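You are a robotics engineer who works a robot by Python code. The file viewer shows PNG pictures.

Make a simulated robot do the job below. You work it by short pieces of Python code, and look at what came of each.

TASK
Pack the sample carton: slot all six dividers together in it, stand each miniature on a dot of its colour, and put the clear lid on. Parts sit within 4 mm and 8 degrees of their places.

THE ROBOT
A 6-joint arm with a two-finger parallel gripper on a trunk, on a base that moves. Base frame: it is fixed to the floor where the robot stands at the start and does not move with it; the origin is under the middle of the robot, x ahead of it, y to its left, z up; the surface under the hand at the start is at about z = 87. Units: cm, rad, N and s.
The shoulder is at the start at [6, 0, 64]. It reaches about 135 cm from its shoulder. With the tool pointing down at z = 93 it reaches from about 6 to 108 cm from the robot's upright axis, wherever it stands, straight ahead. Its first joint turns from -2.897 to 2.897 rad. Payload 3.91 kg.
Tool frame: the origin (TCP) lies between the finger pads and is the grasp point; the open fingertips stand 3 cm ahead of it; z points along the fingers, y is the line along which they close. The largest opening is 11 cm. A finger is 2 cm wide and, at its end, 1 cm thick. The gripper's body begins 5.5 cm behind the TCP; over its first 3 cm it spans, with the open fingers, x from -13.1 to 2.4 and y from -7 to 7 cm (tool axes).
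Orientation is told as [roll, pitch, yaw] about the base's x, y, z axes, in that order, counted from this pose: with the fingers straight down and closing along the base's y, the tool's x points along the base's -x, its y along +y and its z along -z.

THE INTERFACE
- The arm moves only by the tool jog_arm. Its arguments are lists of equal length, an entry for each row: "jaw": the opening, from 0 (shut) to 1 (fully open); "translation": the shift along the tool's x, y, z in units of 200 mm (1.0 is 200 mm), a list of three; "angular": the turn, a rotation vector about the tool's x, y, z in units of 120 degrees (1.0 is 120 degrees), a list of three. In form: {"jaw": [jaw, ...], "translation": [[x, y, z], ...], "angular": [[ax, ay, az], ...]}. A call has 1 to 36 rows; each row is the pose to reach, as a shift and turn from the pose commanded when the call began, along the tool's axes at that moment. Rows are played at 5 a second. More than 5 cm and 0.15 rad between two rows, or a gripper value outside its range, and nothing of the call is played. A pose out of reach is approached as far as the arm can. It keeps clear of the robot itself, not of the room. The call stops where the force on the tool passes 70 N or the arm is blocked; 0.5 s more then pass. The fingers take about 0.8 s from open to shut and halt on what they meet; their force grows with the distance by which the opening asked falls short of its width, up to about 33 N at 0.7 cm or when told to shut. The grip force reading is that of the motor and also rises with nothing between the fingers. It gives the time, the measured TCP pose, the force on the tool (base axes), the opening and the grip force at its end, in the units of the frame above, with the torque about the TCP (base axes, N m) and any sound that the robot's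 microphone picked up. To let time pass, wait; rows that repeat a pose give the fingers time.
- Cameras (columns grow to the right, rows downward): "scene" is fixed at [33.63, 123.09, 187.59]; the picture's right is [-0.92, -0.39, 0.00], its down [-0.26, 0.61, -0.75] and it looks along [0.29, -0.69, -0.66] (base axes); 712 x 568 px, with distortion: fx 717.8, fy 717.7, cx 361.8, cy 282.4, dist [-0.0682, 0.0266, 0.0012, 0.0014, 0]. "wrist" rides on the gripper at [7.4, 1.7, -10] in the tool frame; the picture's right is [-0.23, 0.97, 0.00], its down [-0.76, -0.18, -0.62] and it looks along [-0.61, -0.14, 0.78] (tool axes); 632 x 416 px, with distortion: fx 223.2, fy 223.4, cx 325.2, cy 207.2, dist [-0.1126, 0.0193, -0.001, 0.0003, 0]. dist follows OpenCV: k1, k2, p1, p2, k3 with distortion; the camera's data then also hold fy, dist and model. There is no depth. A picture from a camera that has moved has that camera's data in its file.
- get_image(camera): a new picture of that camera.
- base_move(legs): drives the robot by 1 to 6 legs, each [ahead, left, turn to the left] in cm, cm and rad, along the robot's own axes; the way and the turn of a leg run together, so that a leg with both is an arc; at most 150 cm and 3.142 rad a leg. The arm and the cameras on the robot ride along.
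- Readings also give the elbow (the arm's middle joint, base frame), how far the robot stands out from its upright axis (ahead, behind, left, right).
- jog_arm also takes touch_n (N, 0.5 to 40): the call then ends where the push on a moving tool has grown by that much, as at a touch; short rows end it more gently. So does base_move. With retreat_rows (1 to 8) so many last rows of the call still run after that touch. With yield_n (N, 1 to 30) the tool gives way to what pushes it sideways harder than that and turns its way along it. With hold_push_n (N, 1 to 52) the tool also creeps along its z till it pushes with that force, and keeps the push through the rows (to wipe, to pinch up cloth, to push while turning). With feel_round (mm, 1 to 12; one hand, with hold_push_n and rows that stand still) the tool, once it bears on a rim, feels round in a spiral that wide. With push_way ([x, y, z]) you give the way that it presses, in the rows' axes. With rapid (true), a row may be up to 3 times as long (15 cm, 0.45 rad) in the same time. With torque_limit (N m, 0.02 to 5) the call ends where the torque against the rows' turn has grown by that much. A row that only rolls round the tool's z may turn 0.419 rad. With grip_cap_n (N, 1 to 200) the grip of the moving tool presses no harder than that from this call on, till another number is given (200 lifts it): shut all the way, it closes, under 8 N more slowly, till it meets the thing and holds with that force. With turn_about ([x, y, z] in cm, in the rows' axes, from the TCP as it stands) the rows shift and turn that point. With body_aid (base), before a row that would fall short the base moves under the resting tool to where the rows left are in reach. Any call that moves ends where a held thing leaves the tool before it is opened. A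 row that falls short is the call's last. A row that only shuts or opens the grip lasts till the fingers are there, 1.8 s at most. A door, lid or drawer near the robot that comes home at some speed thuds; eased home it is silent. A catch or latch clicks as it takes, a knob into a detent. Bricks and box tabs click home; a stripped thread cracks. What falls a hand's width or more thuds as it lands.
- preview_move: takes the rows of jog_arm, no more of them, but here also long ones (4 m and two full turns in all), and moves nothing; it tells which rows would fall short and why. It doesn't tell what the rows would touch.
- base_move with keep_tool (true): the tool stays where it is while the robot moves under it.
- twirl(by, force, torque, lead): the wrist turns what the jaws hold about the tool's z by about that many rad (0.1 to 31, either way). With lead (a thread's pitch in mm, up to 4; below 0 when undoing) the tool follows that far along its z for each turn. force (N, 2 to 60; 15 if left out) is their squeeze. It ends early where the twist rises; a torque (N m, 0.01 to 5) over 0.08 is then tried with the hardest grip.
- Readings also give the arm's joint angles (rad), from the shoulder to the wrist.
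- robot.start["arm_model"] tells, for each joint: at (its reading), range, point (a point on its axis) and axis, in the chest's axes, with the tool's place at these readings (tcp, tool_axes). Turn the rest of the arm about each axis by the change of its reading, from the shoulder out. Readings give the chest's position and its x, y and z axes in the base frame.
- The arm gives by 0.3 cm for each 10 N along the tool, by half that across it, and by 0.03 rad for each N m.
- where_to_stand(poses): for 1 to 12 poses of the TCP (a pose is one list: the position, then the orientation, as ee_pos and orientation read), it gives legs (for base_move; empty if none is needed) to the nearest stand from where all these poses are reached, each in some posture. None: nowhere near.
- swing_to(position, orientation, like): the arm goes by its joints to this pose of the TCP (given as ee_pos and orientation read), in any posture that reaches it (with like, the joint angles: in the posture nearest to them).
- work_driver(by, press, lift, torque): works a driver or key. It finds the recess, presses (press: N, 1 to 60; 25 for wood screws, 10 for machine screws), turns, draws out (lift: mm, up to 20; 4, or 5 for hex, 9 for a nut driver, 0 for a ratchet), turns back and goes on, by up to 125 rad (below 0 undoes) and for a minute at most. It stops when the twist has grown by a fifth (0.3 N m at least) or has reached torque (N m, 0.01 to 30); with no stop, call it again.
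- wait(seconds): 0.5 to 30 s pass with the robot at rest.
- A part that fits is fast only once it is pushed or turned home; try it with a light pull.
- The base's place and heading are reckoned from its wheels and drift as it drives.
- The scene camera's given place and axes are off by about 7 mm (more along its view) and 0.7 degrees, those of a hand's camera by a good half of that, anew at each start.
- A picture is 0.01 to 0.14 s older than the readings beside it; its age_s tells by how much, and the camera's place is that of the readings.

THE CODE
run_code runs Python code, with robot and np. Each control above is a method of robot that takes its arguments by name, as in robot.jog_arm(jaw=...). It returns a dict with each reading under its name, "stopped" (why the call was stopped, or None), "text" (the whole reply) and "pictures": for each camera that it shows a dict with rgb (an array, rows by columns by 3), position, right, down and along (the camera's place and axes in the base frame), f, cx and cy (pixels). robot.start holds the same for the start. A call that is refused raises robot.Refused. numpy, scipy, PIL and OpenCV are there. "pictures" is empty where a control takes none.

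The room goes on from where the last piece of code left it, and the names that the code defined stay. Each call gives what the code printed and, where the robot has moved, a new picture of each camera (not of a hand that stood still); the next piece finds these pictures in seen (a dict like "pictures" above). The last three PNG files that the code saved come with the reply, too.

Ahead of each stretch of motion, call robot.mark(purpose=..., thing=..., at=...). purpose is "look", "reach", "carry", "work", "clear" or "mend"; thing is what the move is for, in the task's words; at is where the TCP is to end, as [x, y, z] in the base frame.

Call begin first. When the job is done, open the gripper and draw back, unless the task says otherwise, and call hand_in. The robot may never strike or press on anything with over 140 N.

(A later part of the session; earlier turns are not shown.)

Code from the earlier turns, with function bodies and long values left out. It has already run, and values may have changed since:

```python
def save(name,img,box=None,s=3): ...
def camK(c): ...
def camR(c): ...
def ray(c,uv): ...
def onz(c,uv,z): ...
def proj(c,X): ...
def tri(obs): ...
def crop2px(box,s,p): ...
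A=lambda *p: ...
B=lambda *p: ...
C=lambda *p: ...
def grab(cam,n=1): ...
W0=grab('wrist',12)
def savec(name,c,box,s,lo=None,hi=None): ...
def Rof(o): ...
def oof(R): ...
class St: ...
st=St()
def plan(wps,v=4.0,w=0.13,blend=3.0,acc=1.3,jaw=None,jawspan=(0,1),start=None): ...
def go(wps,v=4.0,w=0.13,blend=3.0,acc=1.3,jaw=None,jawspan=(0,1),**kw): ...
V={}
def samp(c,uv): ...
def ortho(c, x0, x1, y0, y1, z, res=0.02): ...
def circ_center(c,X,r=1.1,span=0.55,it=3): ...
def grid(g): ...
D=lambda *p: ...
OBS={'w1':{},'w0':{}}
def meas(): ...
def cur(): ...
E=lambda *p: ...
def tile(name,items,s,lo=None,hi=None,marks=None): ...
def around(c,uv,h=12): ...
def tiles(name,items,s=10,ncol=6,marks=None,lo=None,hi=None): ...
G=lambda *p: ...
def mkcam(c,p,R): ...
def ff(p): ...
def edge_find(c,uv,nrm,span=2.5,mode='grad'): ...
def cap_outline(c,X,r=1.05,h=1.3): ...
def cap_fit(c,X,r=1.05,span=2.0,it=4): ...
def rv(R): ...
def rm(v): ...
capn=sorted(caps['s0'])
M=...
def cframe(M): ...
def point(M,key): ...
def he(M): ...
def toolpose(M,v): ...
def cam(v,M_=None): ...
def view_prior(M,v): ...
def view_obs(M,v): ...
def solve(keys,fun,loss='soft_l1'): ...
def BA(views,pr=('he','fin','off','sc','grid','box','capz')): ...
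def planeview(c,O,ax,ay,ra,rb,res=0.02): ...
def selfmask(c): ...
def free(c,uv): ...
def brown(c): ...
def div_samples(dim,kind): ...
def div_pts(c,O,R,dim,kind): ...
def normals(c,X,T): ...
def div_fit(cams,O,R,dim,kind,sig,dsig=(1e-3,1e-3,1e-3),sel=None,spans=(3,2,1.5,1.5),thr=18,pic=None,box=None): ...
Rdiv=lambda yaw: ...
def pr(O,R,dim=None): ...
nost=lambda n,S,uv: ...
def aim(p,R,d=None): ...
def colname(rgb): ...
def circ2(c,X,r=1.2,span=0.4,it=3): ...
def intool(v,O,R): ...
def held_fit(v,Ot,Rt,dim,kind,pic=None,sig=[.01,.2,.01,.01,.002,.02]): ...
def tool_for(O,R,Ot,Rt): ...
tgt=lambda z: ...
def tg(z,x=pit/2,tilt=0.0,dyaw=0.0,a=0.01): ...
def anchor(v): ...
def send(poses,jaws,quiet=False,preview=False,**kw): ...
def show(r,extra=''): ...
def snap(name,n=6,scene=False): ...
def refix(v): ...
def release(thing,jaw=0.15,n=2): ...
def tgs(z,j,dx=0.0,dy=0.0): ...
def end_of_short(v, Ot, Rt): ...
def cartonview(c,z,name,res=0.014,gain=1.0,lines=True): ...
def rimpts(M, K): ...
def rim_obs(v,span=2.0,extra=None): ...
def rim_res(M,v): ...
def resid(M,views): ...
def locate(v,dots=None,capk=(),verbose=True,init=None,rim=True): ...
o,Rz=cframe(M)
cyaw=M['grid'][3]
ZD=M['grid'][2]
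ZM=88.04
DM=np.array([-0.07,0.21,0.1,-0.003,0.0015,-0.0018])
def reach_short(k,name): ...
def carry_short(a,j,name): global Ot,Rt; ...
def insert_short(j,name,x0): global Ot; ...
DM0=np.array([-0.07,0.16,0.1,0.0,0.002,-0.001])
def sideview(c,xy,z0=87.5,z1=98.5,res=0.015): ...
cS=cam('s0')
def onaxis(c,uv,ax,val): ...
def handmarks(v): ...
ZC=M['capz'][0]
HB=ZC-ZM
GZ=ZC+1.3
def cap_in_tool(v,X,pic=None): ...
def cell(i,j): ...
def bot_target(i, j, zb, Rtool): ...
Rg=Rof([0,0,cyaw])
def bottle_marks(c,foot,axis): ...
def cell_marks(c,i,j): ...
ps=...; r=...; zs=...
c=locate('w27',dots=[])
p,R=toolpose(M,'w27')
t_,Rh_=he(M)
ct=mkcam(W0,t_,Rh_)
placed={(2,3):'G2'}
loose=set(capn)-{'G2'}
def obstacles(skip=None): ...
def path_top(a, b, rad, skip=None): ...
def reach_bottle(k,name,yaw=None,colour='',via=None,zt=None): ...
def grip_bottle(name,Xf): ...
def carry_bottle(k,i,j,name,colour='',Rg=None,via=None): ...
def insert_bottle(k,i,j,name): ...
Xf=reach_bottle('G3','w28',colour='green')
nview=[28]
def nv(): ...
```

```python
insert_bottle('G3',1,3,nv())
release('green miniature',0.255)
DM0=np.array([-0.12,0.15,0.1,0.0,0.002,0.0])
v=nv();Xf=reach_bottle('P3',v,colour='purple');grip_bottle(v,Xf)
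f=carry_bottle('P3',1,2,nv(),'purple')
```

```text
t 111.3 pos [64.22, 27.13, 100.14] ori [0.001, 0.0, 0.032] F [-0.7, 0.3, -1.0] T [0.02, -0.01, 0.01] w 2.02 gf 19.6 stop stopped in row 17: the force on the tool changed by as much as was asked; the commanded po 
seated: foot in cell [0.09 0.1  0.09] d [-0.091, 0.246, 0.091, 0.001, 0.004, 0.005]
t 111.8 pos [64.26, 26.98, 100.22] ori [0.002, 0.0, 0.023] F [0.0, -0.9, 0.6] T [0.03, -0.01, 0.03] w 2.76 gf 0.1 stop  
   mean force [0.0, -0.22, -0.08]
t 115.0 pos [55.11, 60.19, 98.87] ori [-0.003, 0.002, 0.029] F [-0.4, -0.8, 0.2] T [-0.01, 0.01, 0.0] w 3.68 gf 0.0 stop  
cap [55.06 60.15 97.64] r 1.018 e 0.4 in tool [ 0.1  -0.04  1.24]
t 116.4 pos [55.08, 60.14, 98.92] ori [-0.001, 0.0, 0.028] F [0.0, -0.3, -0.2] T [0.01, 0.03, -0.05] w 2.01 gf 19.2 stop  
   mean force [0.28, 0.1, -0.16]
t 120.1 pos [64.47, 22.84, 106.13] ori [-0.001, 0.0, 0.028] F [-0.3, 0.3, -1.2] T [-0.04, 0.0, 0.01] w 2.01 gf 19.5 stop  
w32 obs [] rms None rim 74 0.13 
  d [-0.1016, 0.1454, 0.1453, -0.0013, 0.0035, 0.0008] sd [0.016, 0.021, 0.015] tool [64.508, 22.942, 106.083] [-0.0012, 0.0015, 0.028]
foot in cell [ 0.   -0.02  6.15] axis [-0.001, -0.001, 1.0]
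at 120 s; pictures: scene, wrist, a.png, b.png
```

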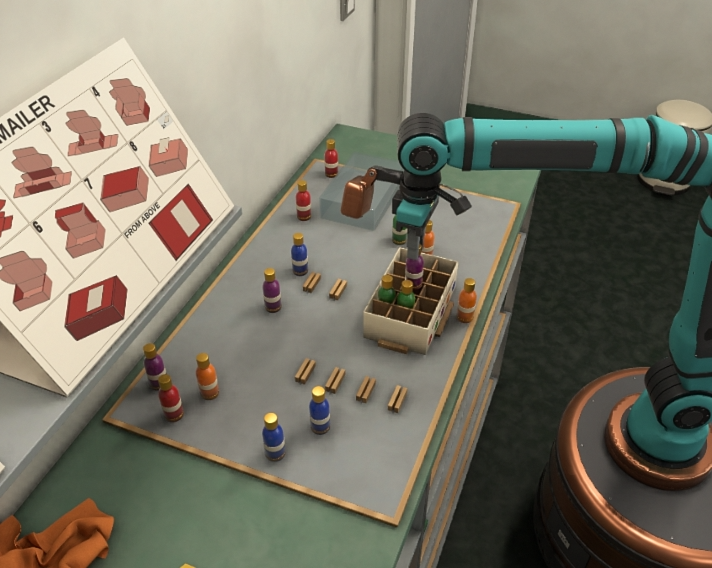

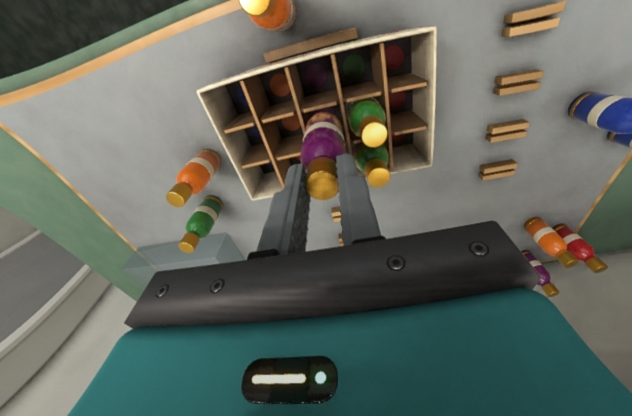

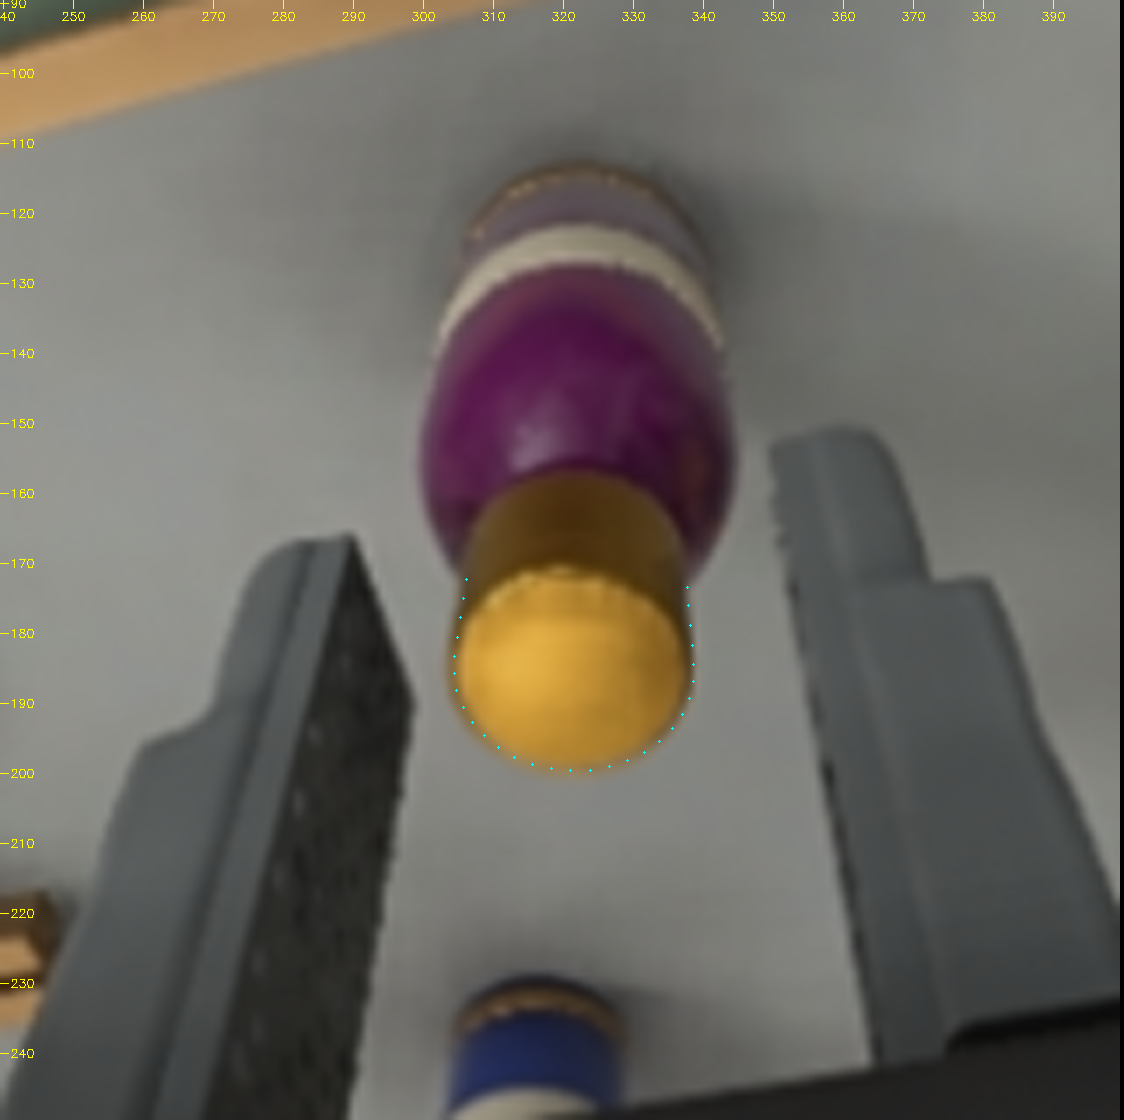

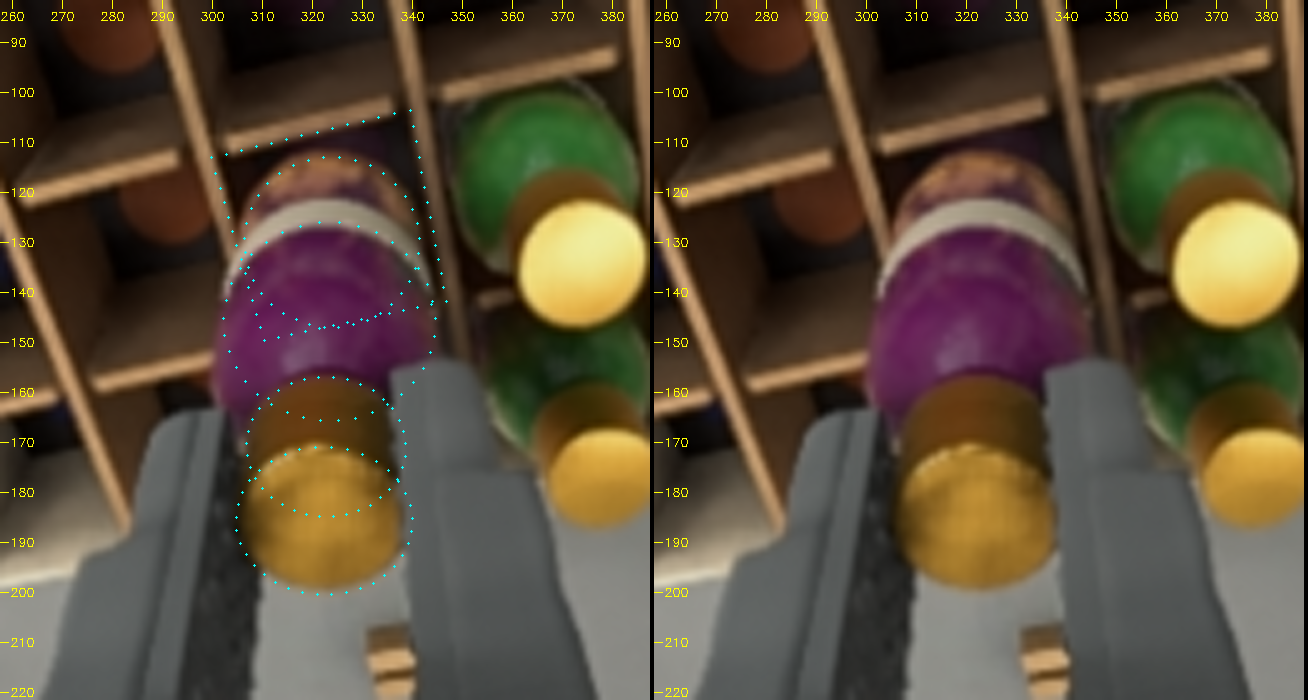

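```python
def insert_bottle(k,i,j,name,dm=None):
    dm=DM0 if dm is None else dm
    st.d=np.r_[0.65*st.d[:3]+0.35*dm[:3],0.5*(st.d[3:]+dm[3:])]
    zs=list(np.arange(94.85,89.9,-0.48))+[89.62,89.36,89.18,89.04,88.92,88.8]
    ps=[aim(*bot_target(i,j,z,st.Rg)) for z in zs]
    r=send(ps,[st.jaw]*len(ps),touch_n=3.5)
    c=snap(name);c=locate(name,dots=[],verbose=False)
    if not st.exact: refix(name)
    p,R=toolpose(M,name);f=Rz.T@(p+R@st.foot-cell(i,j));print('seated: foot in cell',f,'d',st.d.round(3).tolist())
    assert f[2]<0.3,'not down'
    placed[i,j]=k
    return f
def reach_bottle(k,name,yaw=None,colour='',via=None,zt=None):
    yaw=cyaw if yaw is None else yaw
    X=point(M,('cap',k));ya=[0,0,yaw];p,R=cur();st.d=DM0.copy()
    zt=max(ZD+HB,ZC)+3+1.3 if zt is None else zt
    robot.mark(purpose='reach',thing=colour+' miniature',at=[X[0],X[1],GZ])
    wp=[(np.r_[p[:2],zt+0.3],R)]+(via or [])+[aim([X[0],X[1],zt],ya),aim([X[0],X[1],GZ],ya)]
    r=go(wp,v=4.2,w=0.135,blend=[1.2]+[6]*len(via or [])+[1.5],jaw=0.34,jawspan=(0.2,0.6),grip_cap_n=200)
    c=snap(name);c=locate(name,dots=[],rim=np.linalg.norm(X[:2]-o[:2])<22,verbose=False)
    Xf,r_,e=cap_in_tool(name,X)
    assert abs(r_-1.03)<0.07 and e<0.55
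    return Xf
insert_bottle('P3',1,2,nv())
release('purple miniature',0.255)
v=nv();Xf=reach_bottle('B3',v,colour='blue');grip_bottle(v,Xf)
f=carry_bottle('B3',1,0,nv(),'blue')
```

```text
t 123.8 pos [64.59, 22.93, 100.12] ori [-0.001, 0.0, 0.028] F [0.7, 0.4, -0.4] T [0.02, -0.01, 0.0] w 2.01 gf 19.6 stop stopped in row 16: the force on the tool changed by as much as was asked; the commanded po 
seated: foot in cell [0.05 0.02 0.18] d [-0.042, 0.181, 0.091, -0.002, 0.004, 0.001]
t 124.7 pos [64.46, 22.65, 100.06] ori [-0.001, 0.001, 0.028] F [-0.6, 0.0, 0.0] T [-0.01, 0.0, -0.01] w 2.78 gf 0.1 stop  
   mean force [-0.01, -0.22, -0.41]
t 128.0 pos [69.13, 56.26, 98.88] ori [0.0, 0.003, 0.03] F [-0.1, 0.4, 0.1] T [0.03, -0.03, -0.03] w 3.65 gf 0.1 stop  
cap [69.01 56.35 97.64] r 1.045 e 0.2 in tool [0.14 0.03 1.26]
t 129.4 pos [69.09, 56.27, 98.91] ori [0.0, 0.001, 0.03] F [-0.1, -0.8, 2.2] T [-0.08, 0.02, 0.01] w 2.01 gf 19.4 stop  
   mean force [-0.27, 0.03, 0.77]
t 133.4 pos [64.78, 14.72, 105.98] ori [0.001, -0.001, 0.03] F [-0.4, 0.2, -0.5] T [-0.02, 0.0, -0.01] w 2.01 gf 19.1 stop  
w35 obs [] rms None rim 71 0.16 
  d [-0.0776, 0.1432, 0.0801, 0.0007, 0.0017, 0.0024] sd [0.016, 0.021, 0.022] tool [64.789, 14.771, 106.045] [0.0007, -0.0003, 0.0295]
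foot in cell [ 0.05 -0.    6.09] axis [-0.004, -0.0, 1.0]
at 133 s; pictures: scene, wrist, b.png
```

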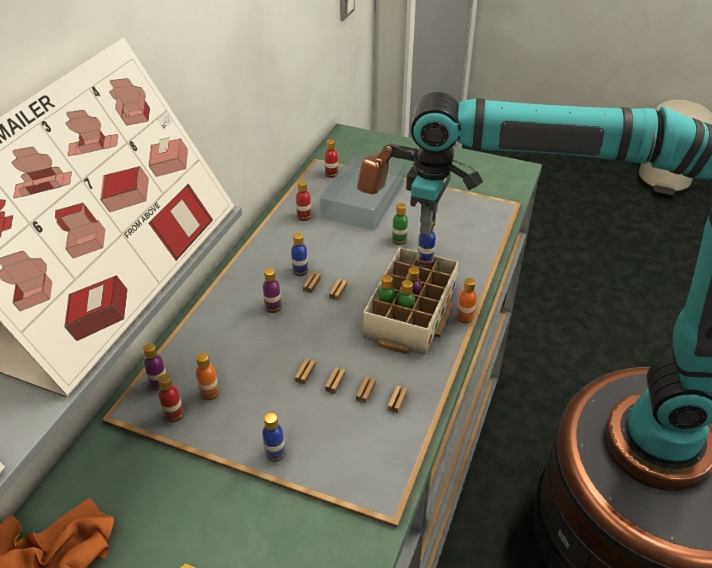

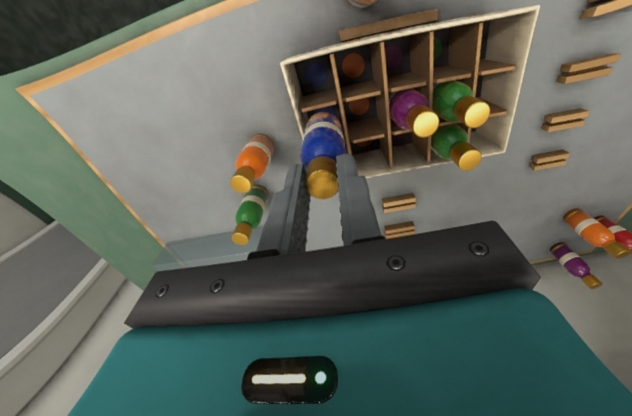

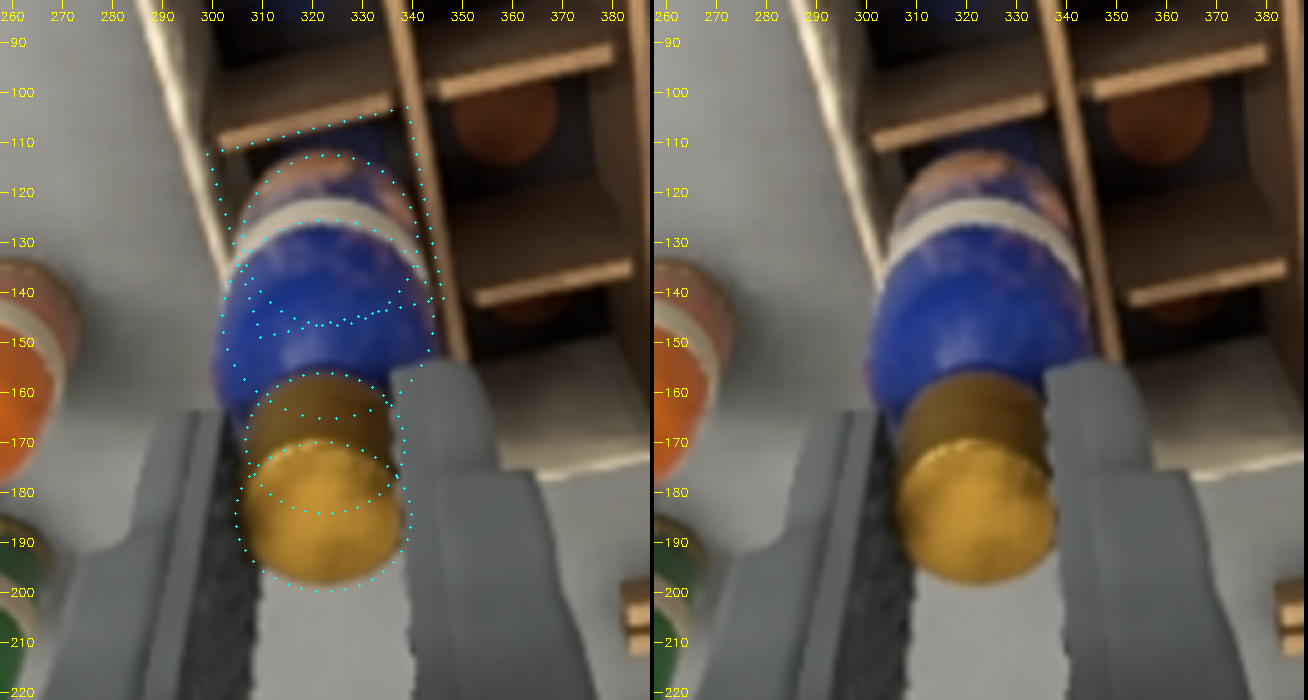

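```python
DM0=np.array([-0.08,0.16,0.1,0.0,0.0025,0.001])
insert_bottle('B3',1,0,nv())
release('blue miniature',0.255)
v=nv();Xf=reach_bottle('O2',v,colour='orange');grip_bottle(v,Xf)
f=carry_bottle('O2',1,1,nv(),'orange')
```

```text
t 137.1 pos [64.6, 14.57, 100.15] ori [0.001, 0.001, 0.03] F [0.3, 0.2, 0.7] T [0.03, 0.0, -0.02] w 2.01 gf 19.5 stop stopped in row 16: the force on the tool changed by as much as was asked; the commanded po 
seated: foot in cell [-0.04 -0.08  0.18] d [-0.099, 0.041, 0.091, 0.002, 0.004, 0.004]
t 137.9 pos [64.6, 14.59, 100.12] ori [0.002, -0.001, 0.022] F [-0.6, 0.0, 0.4] T [-0.02, 0.0, 0.0] w 2.81 gf 0.1 stop  
   mean force [0.2, 0.08, 0.43]
t 139.9 pos [53.81, 20.43, 99.0] ori [-0.002, 0.001, 0.028] F [1.3, 0.3, 0.1] T [-0.03, 0.03, 0.0] w 3.71 gf 0.1 stop  
cap [53.91 20.54 97.64] r 0.952 e 0.41 in tool [-0.05  0.02  1.32]
Traceback (most recent call last):
  File "code49", line 5, in <module>
    v=nv();Xf=reach_bottle('O2',v,colour='orange');grip_bottle(v,Xf)
              ~~~~~~~~~~~~^^^^^^^^^^^^^^^^^^^^^^^^
  File "code48", line 23, in reach_bottle
    assert abs(r_-1.03)<0.07 and e<0.55
           ^^^^^^^^^^^^^^^^^^^^^^^^^^^^
AssertionError
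at 140 s; pictures: scene, wrist
```

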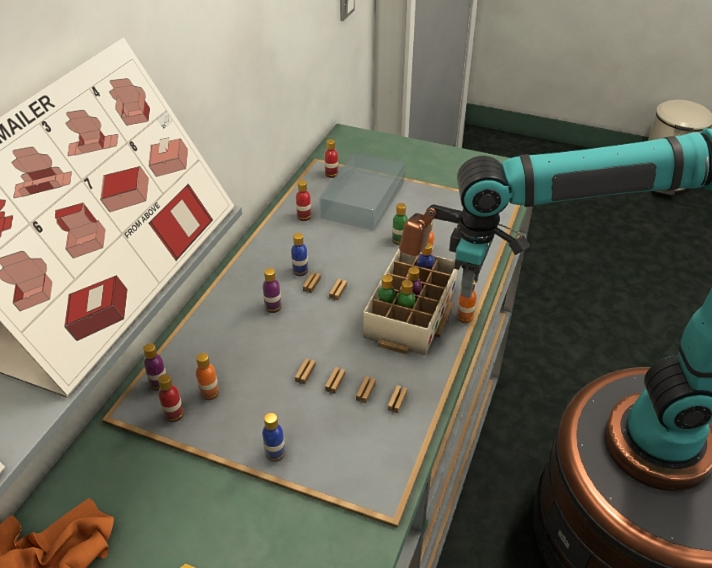

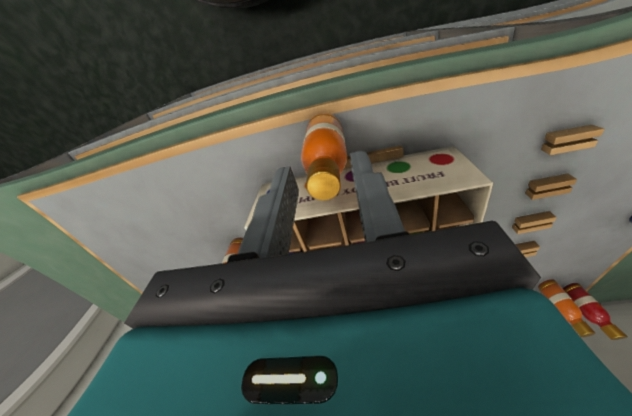

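```python
def gold(c):
    d=dict(c);a=c['avg'];b=np.clip(((a[...,0]+a[...,1])/2-a[...,2])/(a.sum(-1)/3+25),0,0.62)*200;d['avg']=np.stack([b,0*b,0*b],-1);return d
def cap_in_tool(v,X,pic=None):
    c=cam(v);Xf,r_,e=cap_fit(gold(c),X,1.05,span=5,it=5);p,R=toolpose(M,v)
    if pic:
        uv=cap_outline(c,Xf,r_)[0];u=proj(c,Xf).astype(int);tile(pic,[(c,(u[0]-70,max(u[1]-90,0),u[0]+70,u[1]+50))],6,marks=[uv])
    print('cap',Xf.round(2),'r',round(r_,3),'e',round(e,2),'in tool',(R.T@(Xf-p)).round(3));return Xf,r_,e
for vv,k in(('w24','G2'),('w28','G3'),('w31','P3'),('w34','B3')): cap_in_tool(vv,point(M,('cap',k)))
Xf,r_,e=cap_in_tool(v,point(M,('cap','O2')),'a.png')
```

```text
cap [73.85 31.68 97.64] r 1.008 e 0.16 in tool [0.05 0.09 1.33]
cap [54.92 54.36 97.64] r 1.017 e 0.22 in tool [-0.01 -0.06  1.36]
cap [55.06 60.11 97.64] r 1.014 e 0.22 in tool [ 0.09 -0.08  1.24]
cap [69.04 56.34 97.64] r 1.003 e 0.2 in tool [0.11 0.02 1.26]
cap [53.87 20.54 97.64] r 1.05 e 0.36 in tool [-0.    0.02  1.32]
at 140 s; pictures: a.png
```

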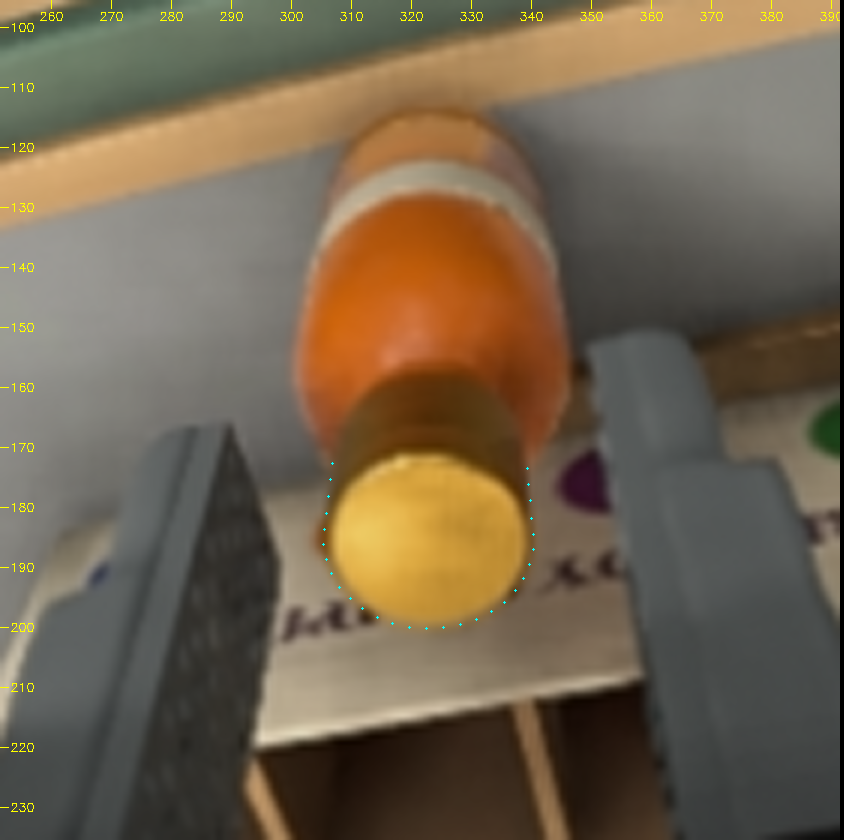

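```python
def grip_bottle(name,Xf):
    p,R=toolpose(M,name);q=R.T@(Xf-p);pc,Rc=cur()
    assert abs(q[0])<0.5 and abs(q[1])<0.6
    sx=q[0] if abs(q[0])>0.15 else 0
    r=send([(pc+Rc@[sx,q[1],0],Rc)]*3,[0.22,0.135,0.135])
    st.axis=R.T@[0,0,1];st.foot=np.array([q[0]-sx,0,q[2]])-HB*st.axis
    assert 1.7<r['gripper_width']<2.3 and r['grasp_force']>8
grip_bottle(v,Xf)
f=carry_bottle('O2',1,1,nv(),'orange')
```

```text
t 141.3 pos [53.8, 20.45, 98.97] ori [0.001, -0.007, 0.028] F [0.0, -0.3, -0.1] T [0.02, 0.01, 0.0] w 2.0 gf 19.2 stop  
   mean force [-0.14, -0.06, 0.11]
t 143.6 pos [64.69, 18.67, 106.02] ori [0.001, 0.0, 0.026] F [-0.1, -0.2, -2.0] T [0.0, 0.03, 0.0] w 2.0 gf 19.5 stop  
w38 obs [] rms None rim 70 0.14 
  d [-0.1087, 0.1294, 0.0911, 0.0004, 0.0038, 0.0008] sd [0.016, 0.022, 0.018] tool [64.543, 18.821, 106.113] [0.0004, 0.0012, 0.027]
foot in cell [-0.04 -0.03  6.1 ] axis [0.001, -0.002, 1.0]
at 144 s; pictures: scene, wrist, b.png
```

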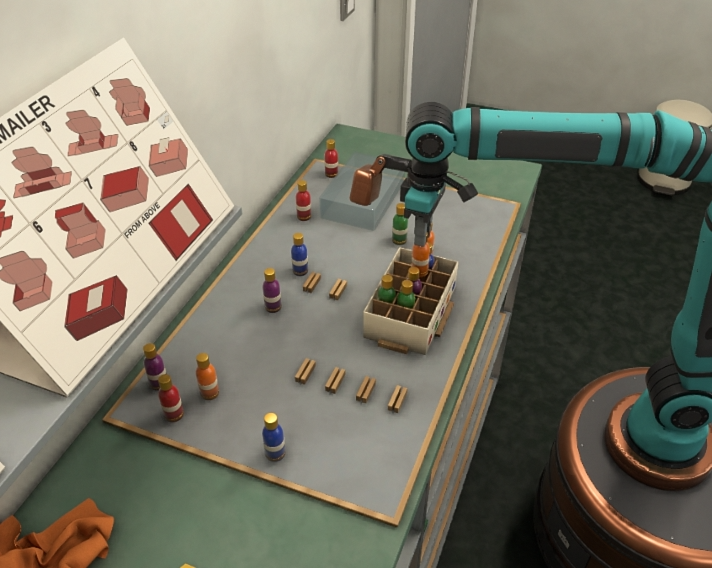

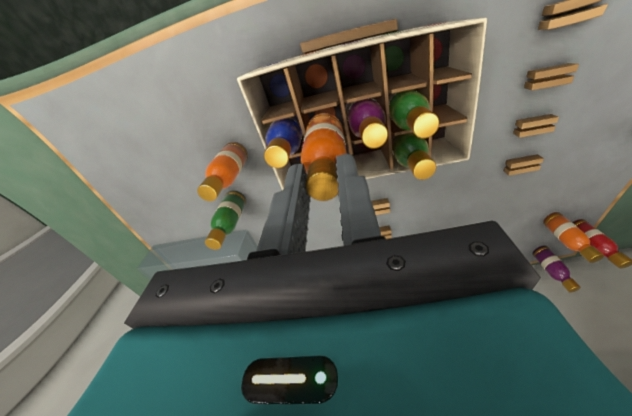

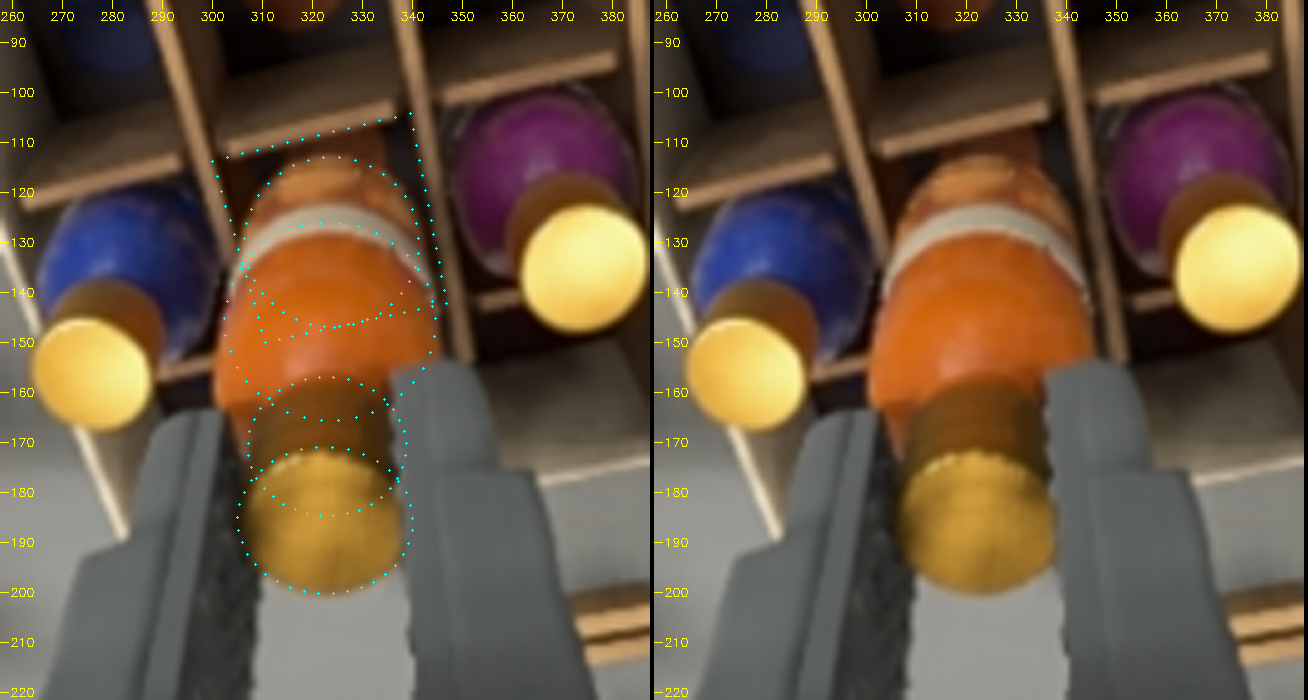

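```python
insert_bottle('O2',1,1,nv())
def camat(p,R):
    t,Rh=he(M);c=mkcam(V['w38'],np.array(p)+R@t,R@Rh);return c
for p,yaw in(([73.7,64.2,99],1.57),([73.7,64.2,111],1.57),([73.7,64.2,111],1.2),([73.7,64.2,111],0.8),([73.7,64.2,111],0.5),([72,50,111],1.57),([72,50,111],1.2),([72,50,111],2.0),([72,50,111],0),([71,40,111],0),([71,40,111],1.57),([71,40,111],2.0)):
    c=camat(p,Rof([0,0,yaw]));out=[]
    for x,z in((91.5,116),(95,111.7),(88,120.4)):
        ys=np.arange(38,110,2.);X=np.c_[0*ys+x,ys,0*ys+z];Y=(X-c['position'])@camR(c);uv=proj(c,X)
        ok=free(c,np.clip(uv,-50,900))&(Y[:,2]>0)&(np.hypot(Y[:,0],Y[:,1])<2.2*Y[:,2]);out.append((ys[ok].min(),ys[ok].max()) if ok.any() else None)
    print(p,yaw,out)
```

```text
t 147.6 pos [64.48, 18.77, 100.12] ori [0.0, 0.0, 0.026] F [-0.7, 0.1, 0.5] T [-0.05, -0.02, 0.03] w 2.0 gf 19.2 stop stopped in row 17: the force on the tool changed by as much as was asked; the commanded po 
seated: foot in cell [-0.04 -0.06  0.12] d [-0.125, 0.085, 0.091, -0.0, 0.004, 0.0]
[73.7, 64.2, 99] 1.57 [None, None, None]
[73.7, 64.2, 111] 1.57 [(np.float64(64.0), np.float64(68.0)), (np.float64(62.0), np.float64(70.0)), None]
[73.7, 64.2, 111] 1.2 [(np.float64(58.0), np.float64(62.0)), (np.float64(54.0), np.float64(62.0)), None]
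[73.7, 64.2, 111] 0.8 [(np.float64(50.0), np.float64(54.0)), (np.float64(46.0), np.float64(54.0)), None]
[73.7, 64.2, 111] 0.5 [(np.float64(42.0), np.float64(48.0)), (np.float64(38.0), np.float64(46.0)), None]
[72, 50, 111] 1.57 [(np.float64(50.0), np.float64(56.0)), (np.float64(48.0), np.float64(58.0)), None]
[72, 50, 111] 1.2 [(np.float64(44.0), np.float64(48.0)), (np.float64(40.0), np.float64(48.0)), None]
[72, 50, 111] 2.0 [(np.float64(62.0), np.float64(70.0)), (np.float64(60.0), np.float64(74.0)), None]
[72, 50, 111] 0 [None, (np.float64(76.0), np.float64(80.0)), None]
[71, 40, 111] 0 [(np.float64(64.0), np.float64(64.0)), (np.float64(68.0), np.float64(70.0)), None]
[71, 40, 111] 1.57 [(np.float64(42.0), np.float64(46.0)), (np.float64(38.0), np.float64(48.0)), None]
[71, 40, 111] 2.0 [(np.float64(52.0), np.float64(62.0)), (np.float64(50.0), np.float64(66.0)), None]
at 148 s; pictures: scene, wrist
```

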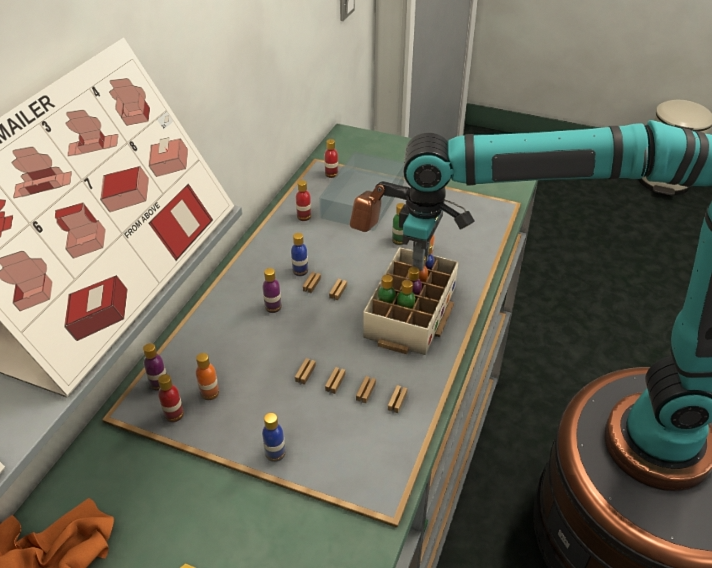

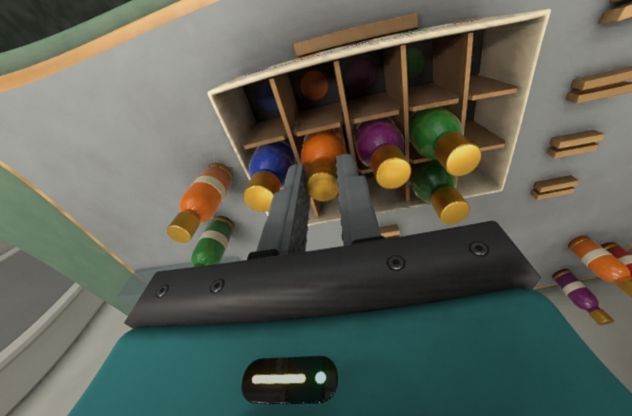

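```python
release('orange miniature',0.255)
v=nv();Xf=reach_bottle('B2',v,yaw=np.pi/2+cyaw,colour='blue');grip_bottle(v,Xf)
loose.discard('B2');Rg=Rof([0,0,np.pi/2+cyaw])
robot.mark(purpose='carry',thing='blue miniature',at=bot_target(2,0,ZD,Rg)[0].tolist())
pc,Rc=cur()
r=go([(np.r_[pc[:2],104],Rc),([72,44,114.5],[0,0,1.72])],v=4,blend=[3.5])
vs=nv();c=snap(vs);c=locate(vs,dots=[],rim=False)
tile('a.png',[(c,(0,180,260,416))],5)
```

```text
t 148.3 pos [64.49, 18.81, 100.08] ori [-0.002, -0.001, 0.026] F [0.0, -0.8, 0.0] T [0.0, 0.01, 0.03] w 2.8 gf 0.1 stop  
   mean force [-0.06, -0.07, 0.6]
t 152.0 pos [73.72, 64.11, 98.99] ori [0.001, 0.003, 1.595] F [-0.3, 0.2, -0.4] T [0.0, 0.04, -0.02] w 3.69 gf 0.0 stop  
cap [73.67 64.29 97.64] r 1.011 e 0.27 in tool [-0.09  0.03  1.29]
t 153.8 pos [73.69, 64.13, 99.0] ori [0.001, 0.003, 1.595] F [-0.5, -0.1, 0.3] T [0.02, 0.01, 0.0] w 1.99 gf 19.4 stop  
   mean force [-0.22, -0.05, 0.04]
t 156.3 pos [71.82, 44.2, 114.59] ori [0.001, -0.004, 1.717] F [0.8, -0.3, -0.7] T [-0.04, -0.02, 0.0] w 1.99 gf 19.6 stop  
w41 obs [] rms None rim 0 None 
  d [-0.091, 0.2257, 0.0706, 0.0023, 0.0017, -0.0027] sd [0.063, 0.066, 0.06] tool [71.909, 44.226, 114.571] [0.0014, -0.0026, 1.7173]
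at 156 s; pictures: scene, wrist, a.png
```

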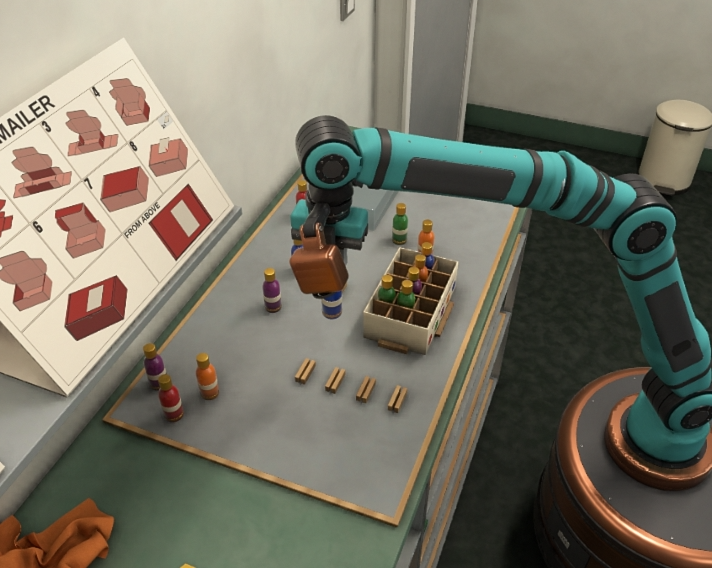

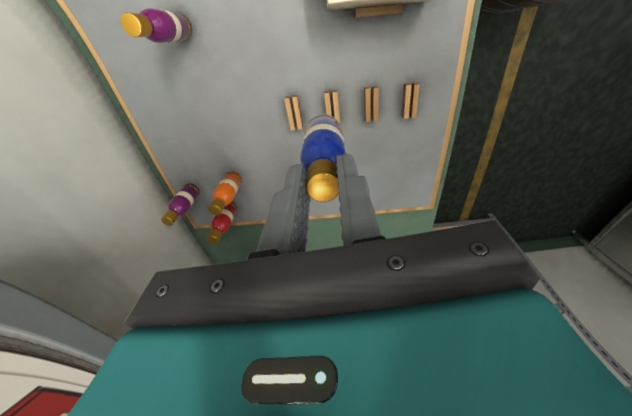

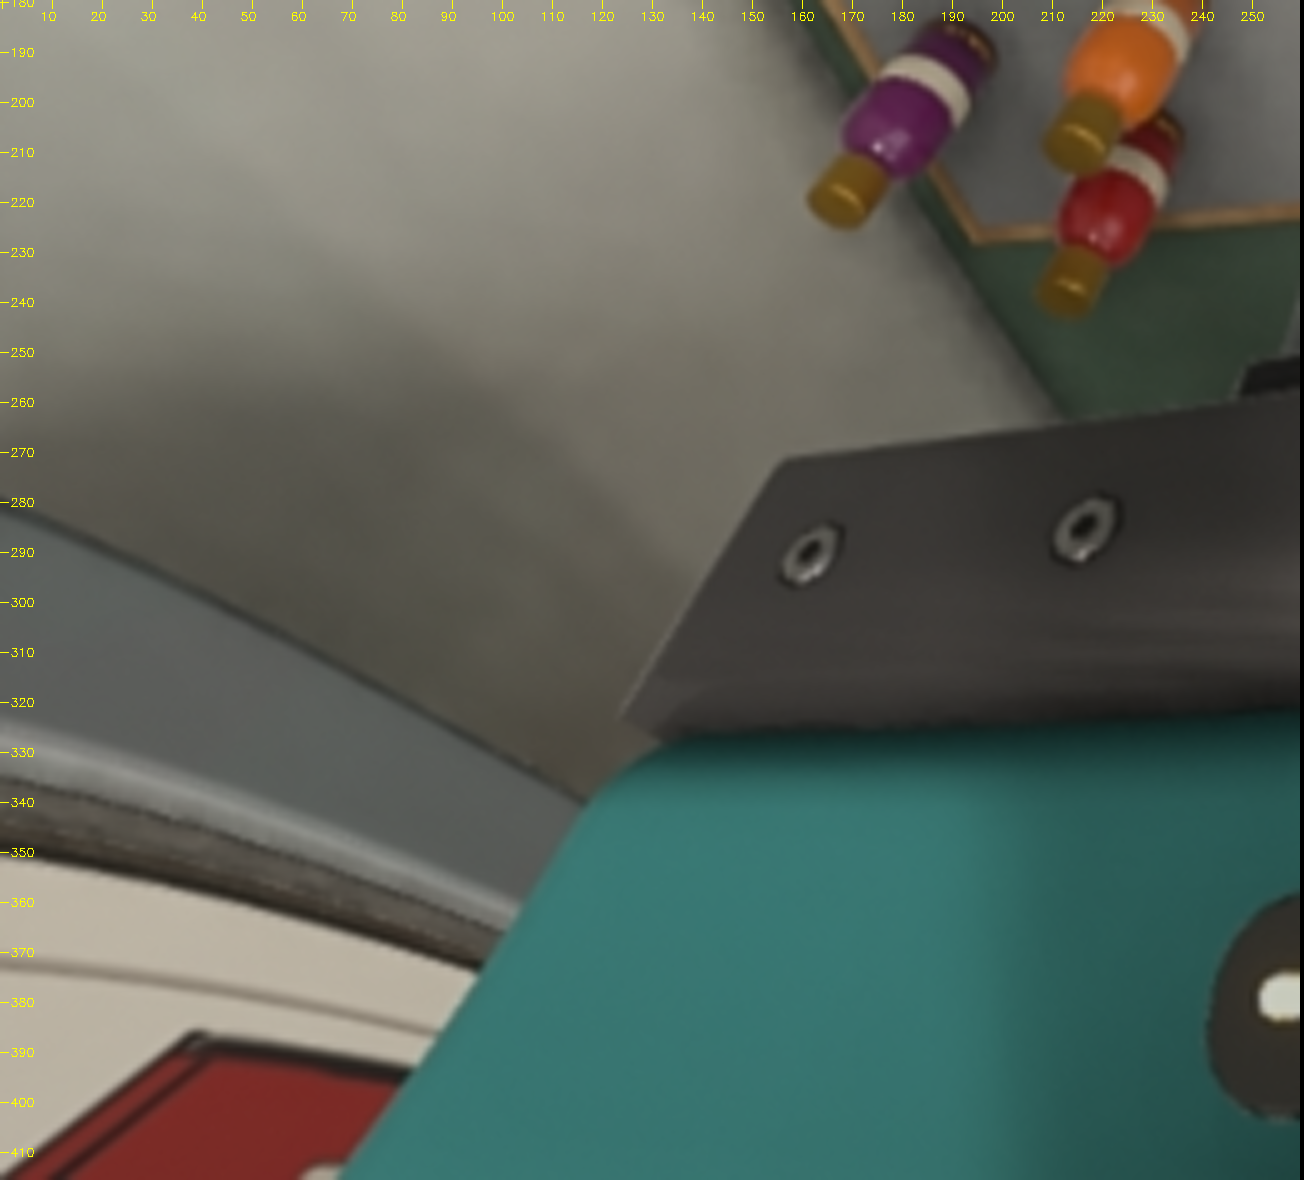

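```python
tile('a.png',[(cS,(0,380,110,520)),(cS,(190,170,260,260))],8)
def xz(c,uvs):
    d=ray(c,uvs);return np.array(c['position'])[[0,2]],d[:,2]/d[:,0]
def inter(a,b):
    (p,s),(q,t)=a,b;print('slopes',s,t);s=s.mean();t=t.mean()
    x=(q[1]-p[1]+s*p[0]-t*q[0])/(s-t);return x,p[1]+s*(x-p[0])
c=cam(vs)
print('bottom',inter(xz(c,[(0,280),(60,308),(117,340)]),xz(cS,[(241.5,214),(0,487)])))
print('top',inter(xz(c,[(0,324),(60,344),(104,362)]),xz(cS,[(241.5,208),(0,470)])))
print('board corner',tri([(c,(39,385.5)),(cS,(176,260))]))
print('wall foot',onz(c,[(162,185),(190,228),(213,263)],87.0),onz(cS,[(240,232),(100,388)],87.0))
for k in('P1','P2','O3','R3'):
    X,r_,e=cap_fit(gold(c),point(M,('cap',k)),1.03,3);print(k,X,M['cap',k],r_,e,tri([(c,proj(c,X)),(cS,OBS['s0']['cap',k])]))
```

```text
slopes [-0.29 -0.3  -0.3 ] [-1.27 -1.28]
bottom (np.float64(87.51200670690521), np.float64(119.62254981895472))
slopes [-0.21 -0.21 -0.21] [-1.25 -1.25]
top (np.float64(87.65044906459609), np.float64(120.98350343075349))
board corner (array([ 93.37,  55.53, 120.03]), [array([ 48.07, -26.51]), array([ -3.69, -15.27])])
wall foot [[107.56  58.04  87.  ]
 [107.06  70.65  87.  ]
 [106.86  84.39  87.  ]] [[110.27  12.63  87.  ]
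 [110.6   63.79  87.  ]]
P1 [90.75 32.96 97.64] [90.71 32.94] 1.0192934854520077 0.22645631966412114 (array([90.69, 32.97, 97.7 ]), [array([ 0.1, -0. ]), array([-0.03, -0.03])])
P2 [100.45  59.15  97.64] [100.48  59.14] 0.9568744660474922 0.18545396367701839 (array([100.46,  59.15,  97.64]), [array([-0.05,  0.02]), array([0.03, 0.04])])
O3 [90.68 57.4  97.64] [90.67 57.44] 0.953192339927397 0.2570041921078843 (array([90.69, 57.42, 97.61]), [array([ 0.03, -0.01]), array([-0.02, -0.02])])
R3 [93.9  64.09 97.64] [93.94 64.08] 0.9785273154443562 0.16614263864728135 (array([93.92, 64.09, 97.64]), [array([-0.08,  0.03]), array([0.06, 0.06])])
at 156 s; pictures: a.png
```

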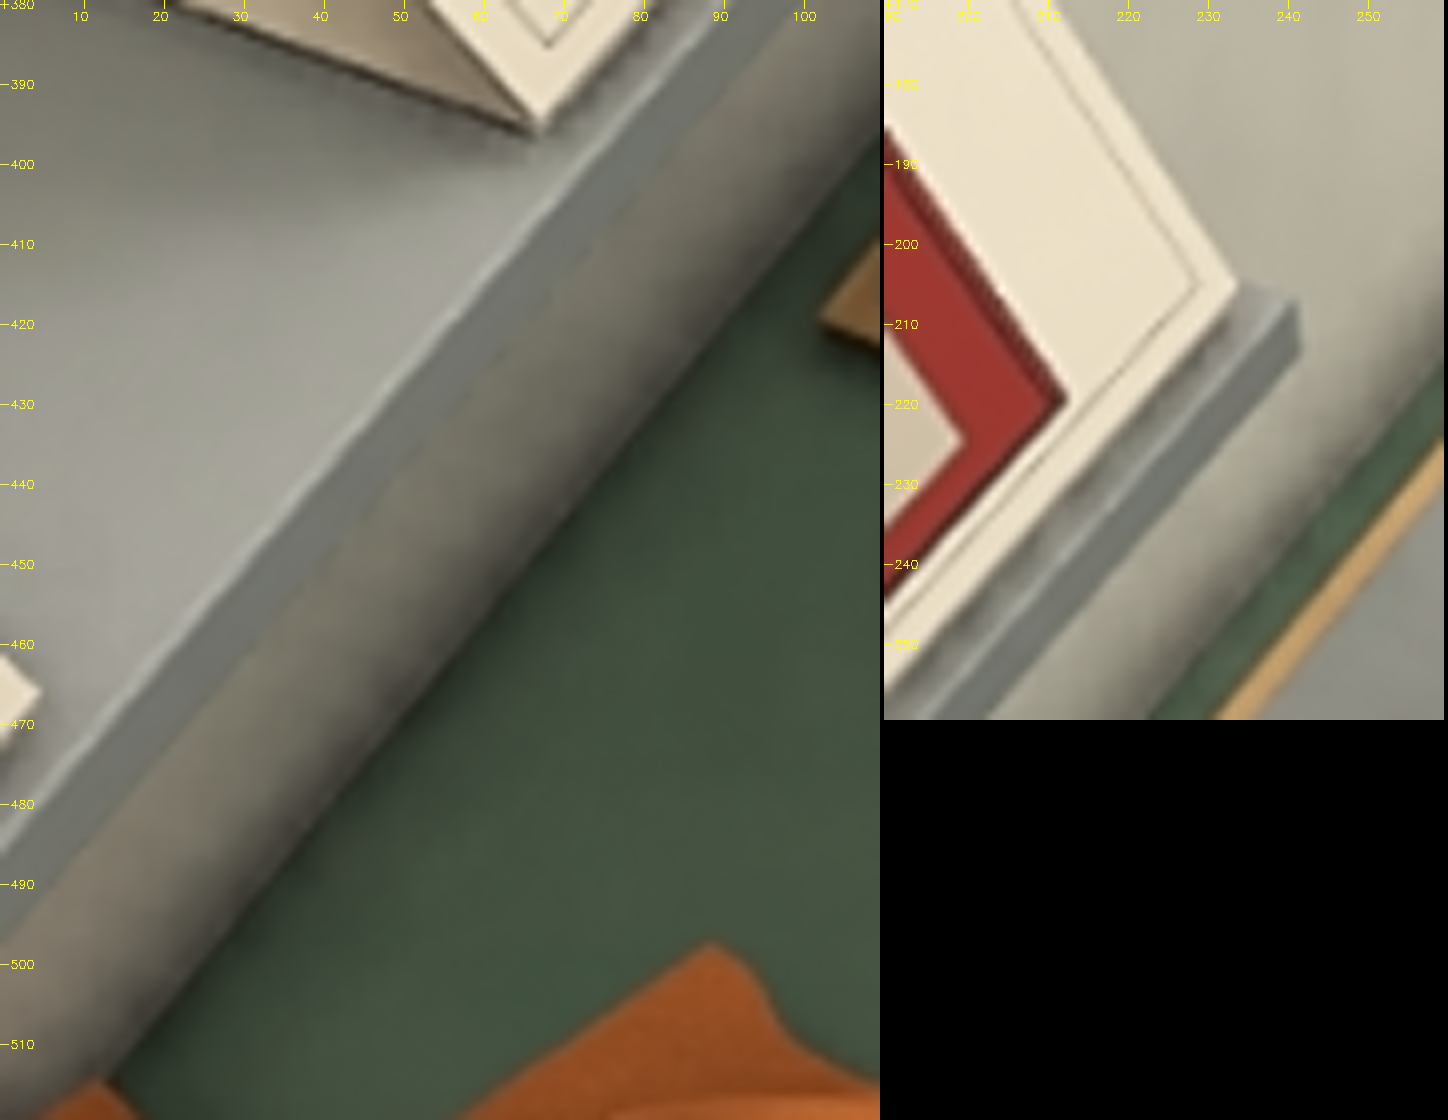

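```python
c=cam(vs)
print('bottom',inter(xz(c,[(0,280),(60,308),(117,340)]),xz(cS,[(241.5,214),(0,497)])))
print('top',inter(xz(c,[(0,324),(60,344),(104,362)]),xz(cS,[(241.5,207.5),(0,485.5)])))
print('shelf end',onaxis(cS,(241.5,214),0,87.3))
print('wall',inter(xz(c,[(162,185),(190,228),(213,263)]),xz(cS,[(260,226),(222,260),(110,397),(60,456),(13,513)])), onz(cS,[(260,226),(222,260),(110,397),(60,456),(13,513),(338,124)],87.0))
for uv in((156,271),(497,221)): print('rail',onaxis(ct,uv,2,-5.5))
for uv in((124,323),(540,277)): print('rail top',onaxis(ct,uv,0,2.2),onaxis(ct,uv,0,2.0))
for uv in((112,345),(556,310),(68,415),(632,392)): print('teal',onaxis(ct,uv,0,2.4))
st.Rg=Rg;st.d=DM.copy()
r=go([aim(*bot_target(2,0,100.5,Rg)),aim(*bot_target(2,0,95.2,Rg))],v=4,blend=[1.2])
def hover_check(name,i,j):
    c=snap(name);c=locate(name,dots=[])
    p,R=toolpose(M,name);f=Rz.T@(p+R@st.foot-cell(i,j));print('foot in cell',f,'axis',(R@st.axis).round(3).tolist())
    u=proj(c,p+R@(st.foot+4*st.axis)).astype(int);b=(u[0]-65,max(u[1]-65,0),u[0]+65,u[1]+75)
    tile('b.png',[(c,b),(c,b)],5,marks=[np.vstack([bottle_marks(c,p+R@st.foot,R@st.axis),cell_marks(c,i,j)]),[]])
    return f
hover_check(nv(),2,0)
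```

```text
slopes [-0.29 -0.3  -0.3 ] [-1.27 -1.31]
bottom (np.float64(86.90445519204216), np.float64(119.80238722386929))
slopes [-0.21 -0.21 -0.21] [-1.25 -1.28]
top (np.float64(86.8161185462044), np.float64(121.15960985412946))
shelf end [ 87.3   44.71 120.28]
slopes [-1.03 -1.04 -1.05] [-1.38 -1.35 -1.37 -1.37 -1.38]
wall (np.float64(109.12928818464349), np.float64(84.94641075748198)) [[107.08   8.79  87.  ]
 [108.84  23.05  87.  ]
 [107.55  64.79  87.  ]
 [107.47  78.73  87.  ]
 [107.23  90.44  87.  ]
 [109.96 -42.34  87.  ]]
rail [ 2.2  -5.66 -5.5 ]
rail [ 2.1   5.72 -5.5 ]
rail top [ 2.2  -5.63 -7.46] [ 2.   -5.94 -7.36]
rail top [ 2.2   5.6  -7.44] [ 2.    5.75 -7.34]
teal [ 2.4  -5.26 -8.18]
teal [ 2.4   5.27 -8.26]
teal [ 2.4  -5.14 -9.58]
teal [ 2.4   5.33 -9.45]
t 159.3 pos [68.74, 14.69, 106.01] ori [0.001, -0.005, 1.603] F [-0.7, -0.8, -0.2] T [0.04, -0.01, 0.0] w 1.99 gf 19.1 stop  
w42 obs [] rms None rim 59 0.2 
  d [-0.1623, 0.1763, 0.0046, -0.0001, 0.0035, 0.0031] sd [0.021, 0.019, 0.03] tool [68.698, 14.745, 105.991] [0.0019, -0.0029, 1.6029]
foot in cell [-0.11  0.    6.01] axis [0.002, -0.005, 1.0]
at 159 s; pictures: scene, wrist, b.png
```

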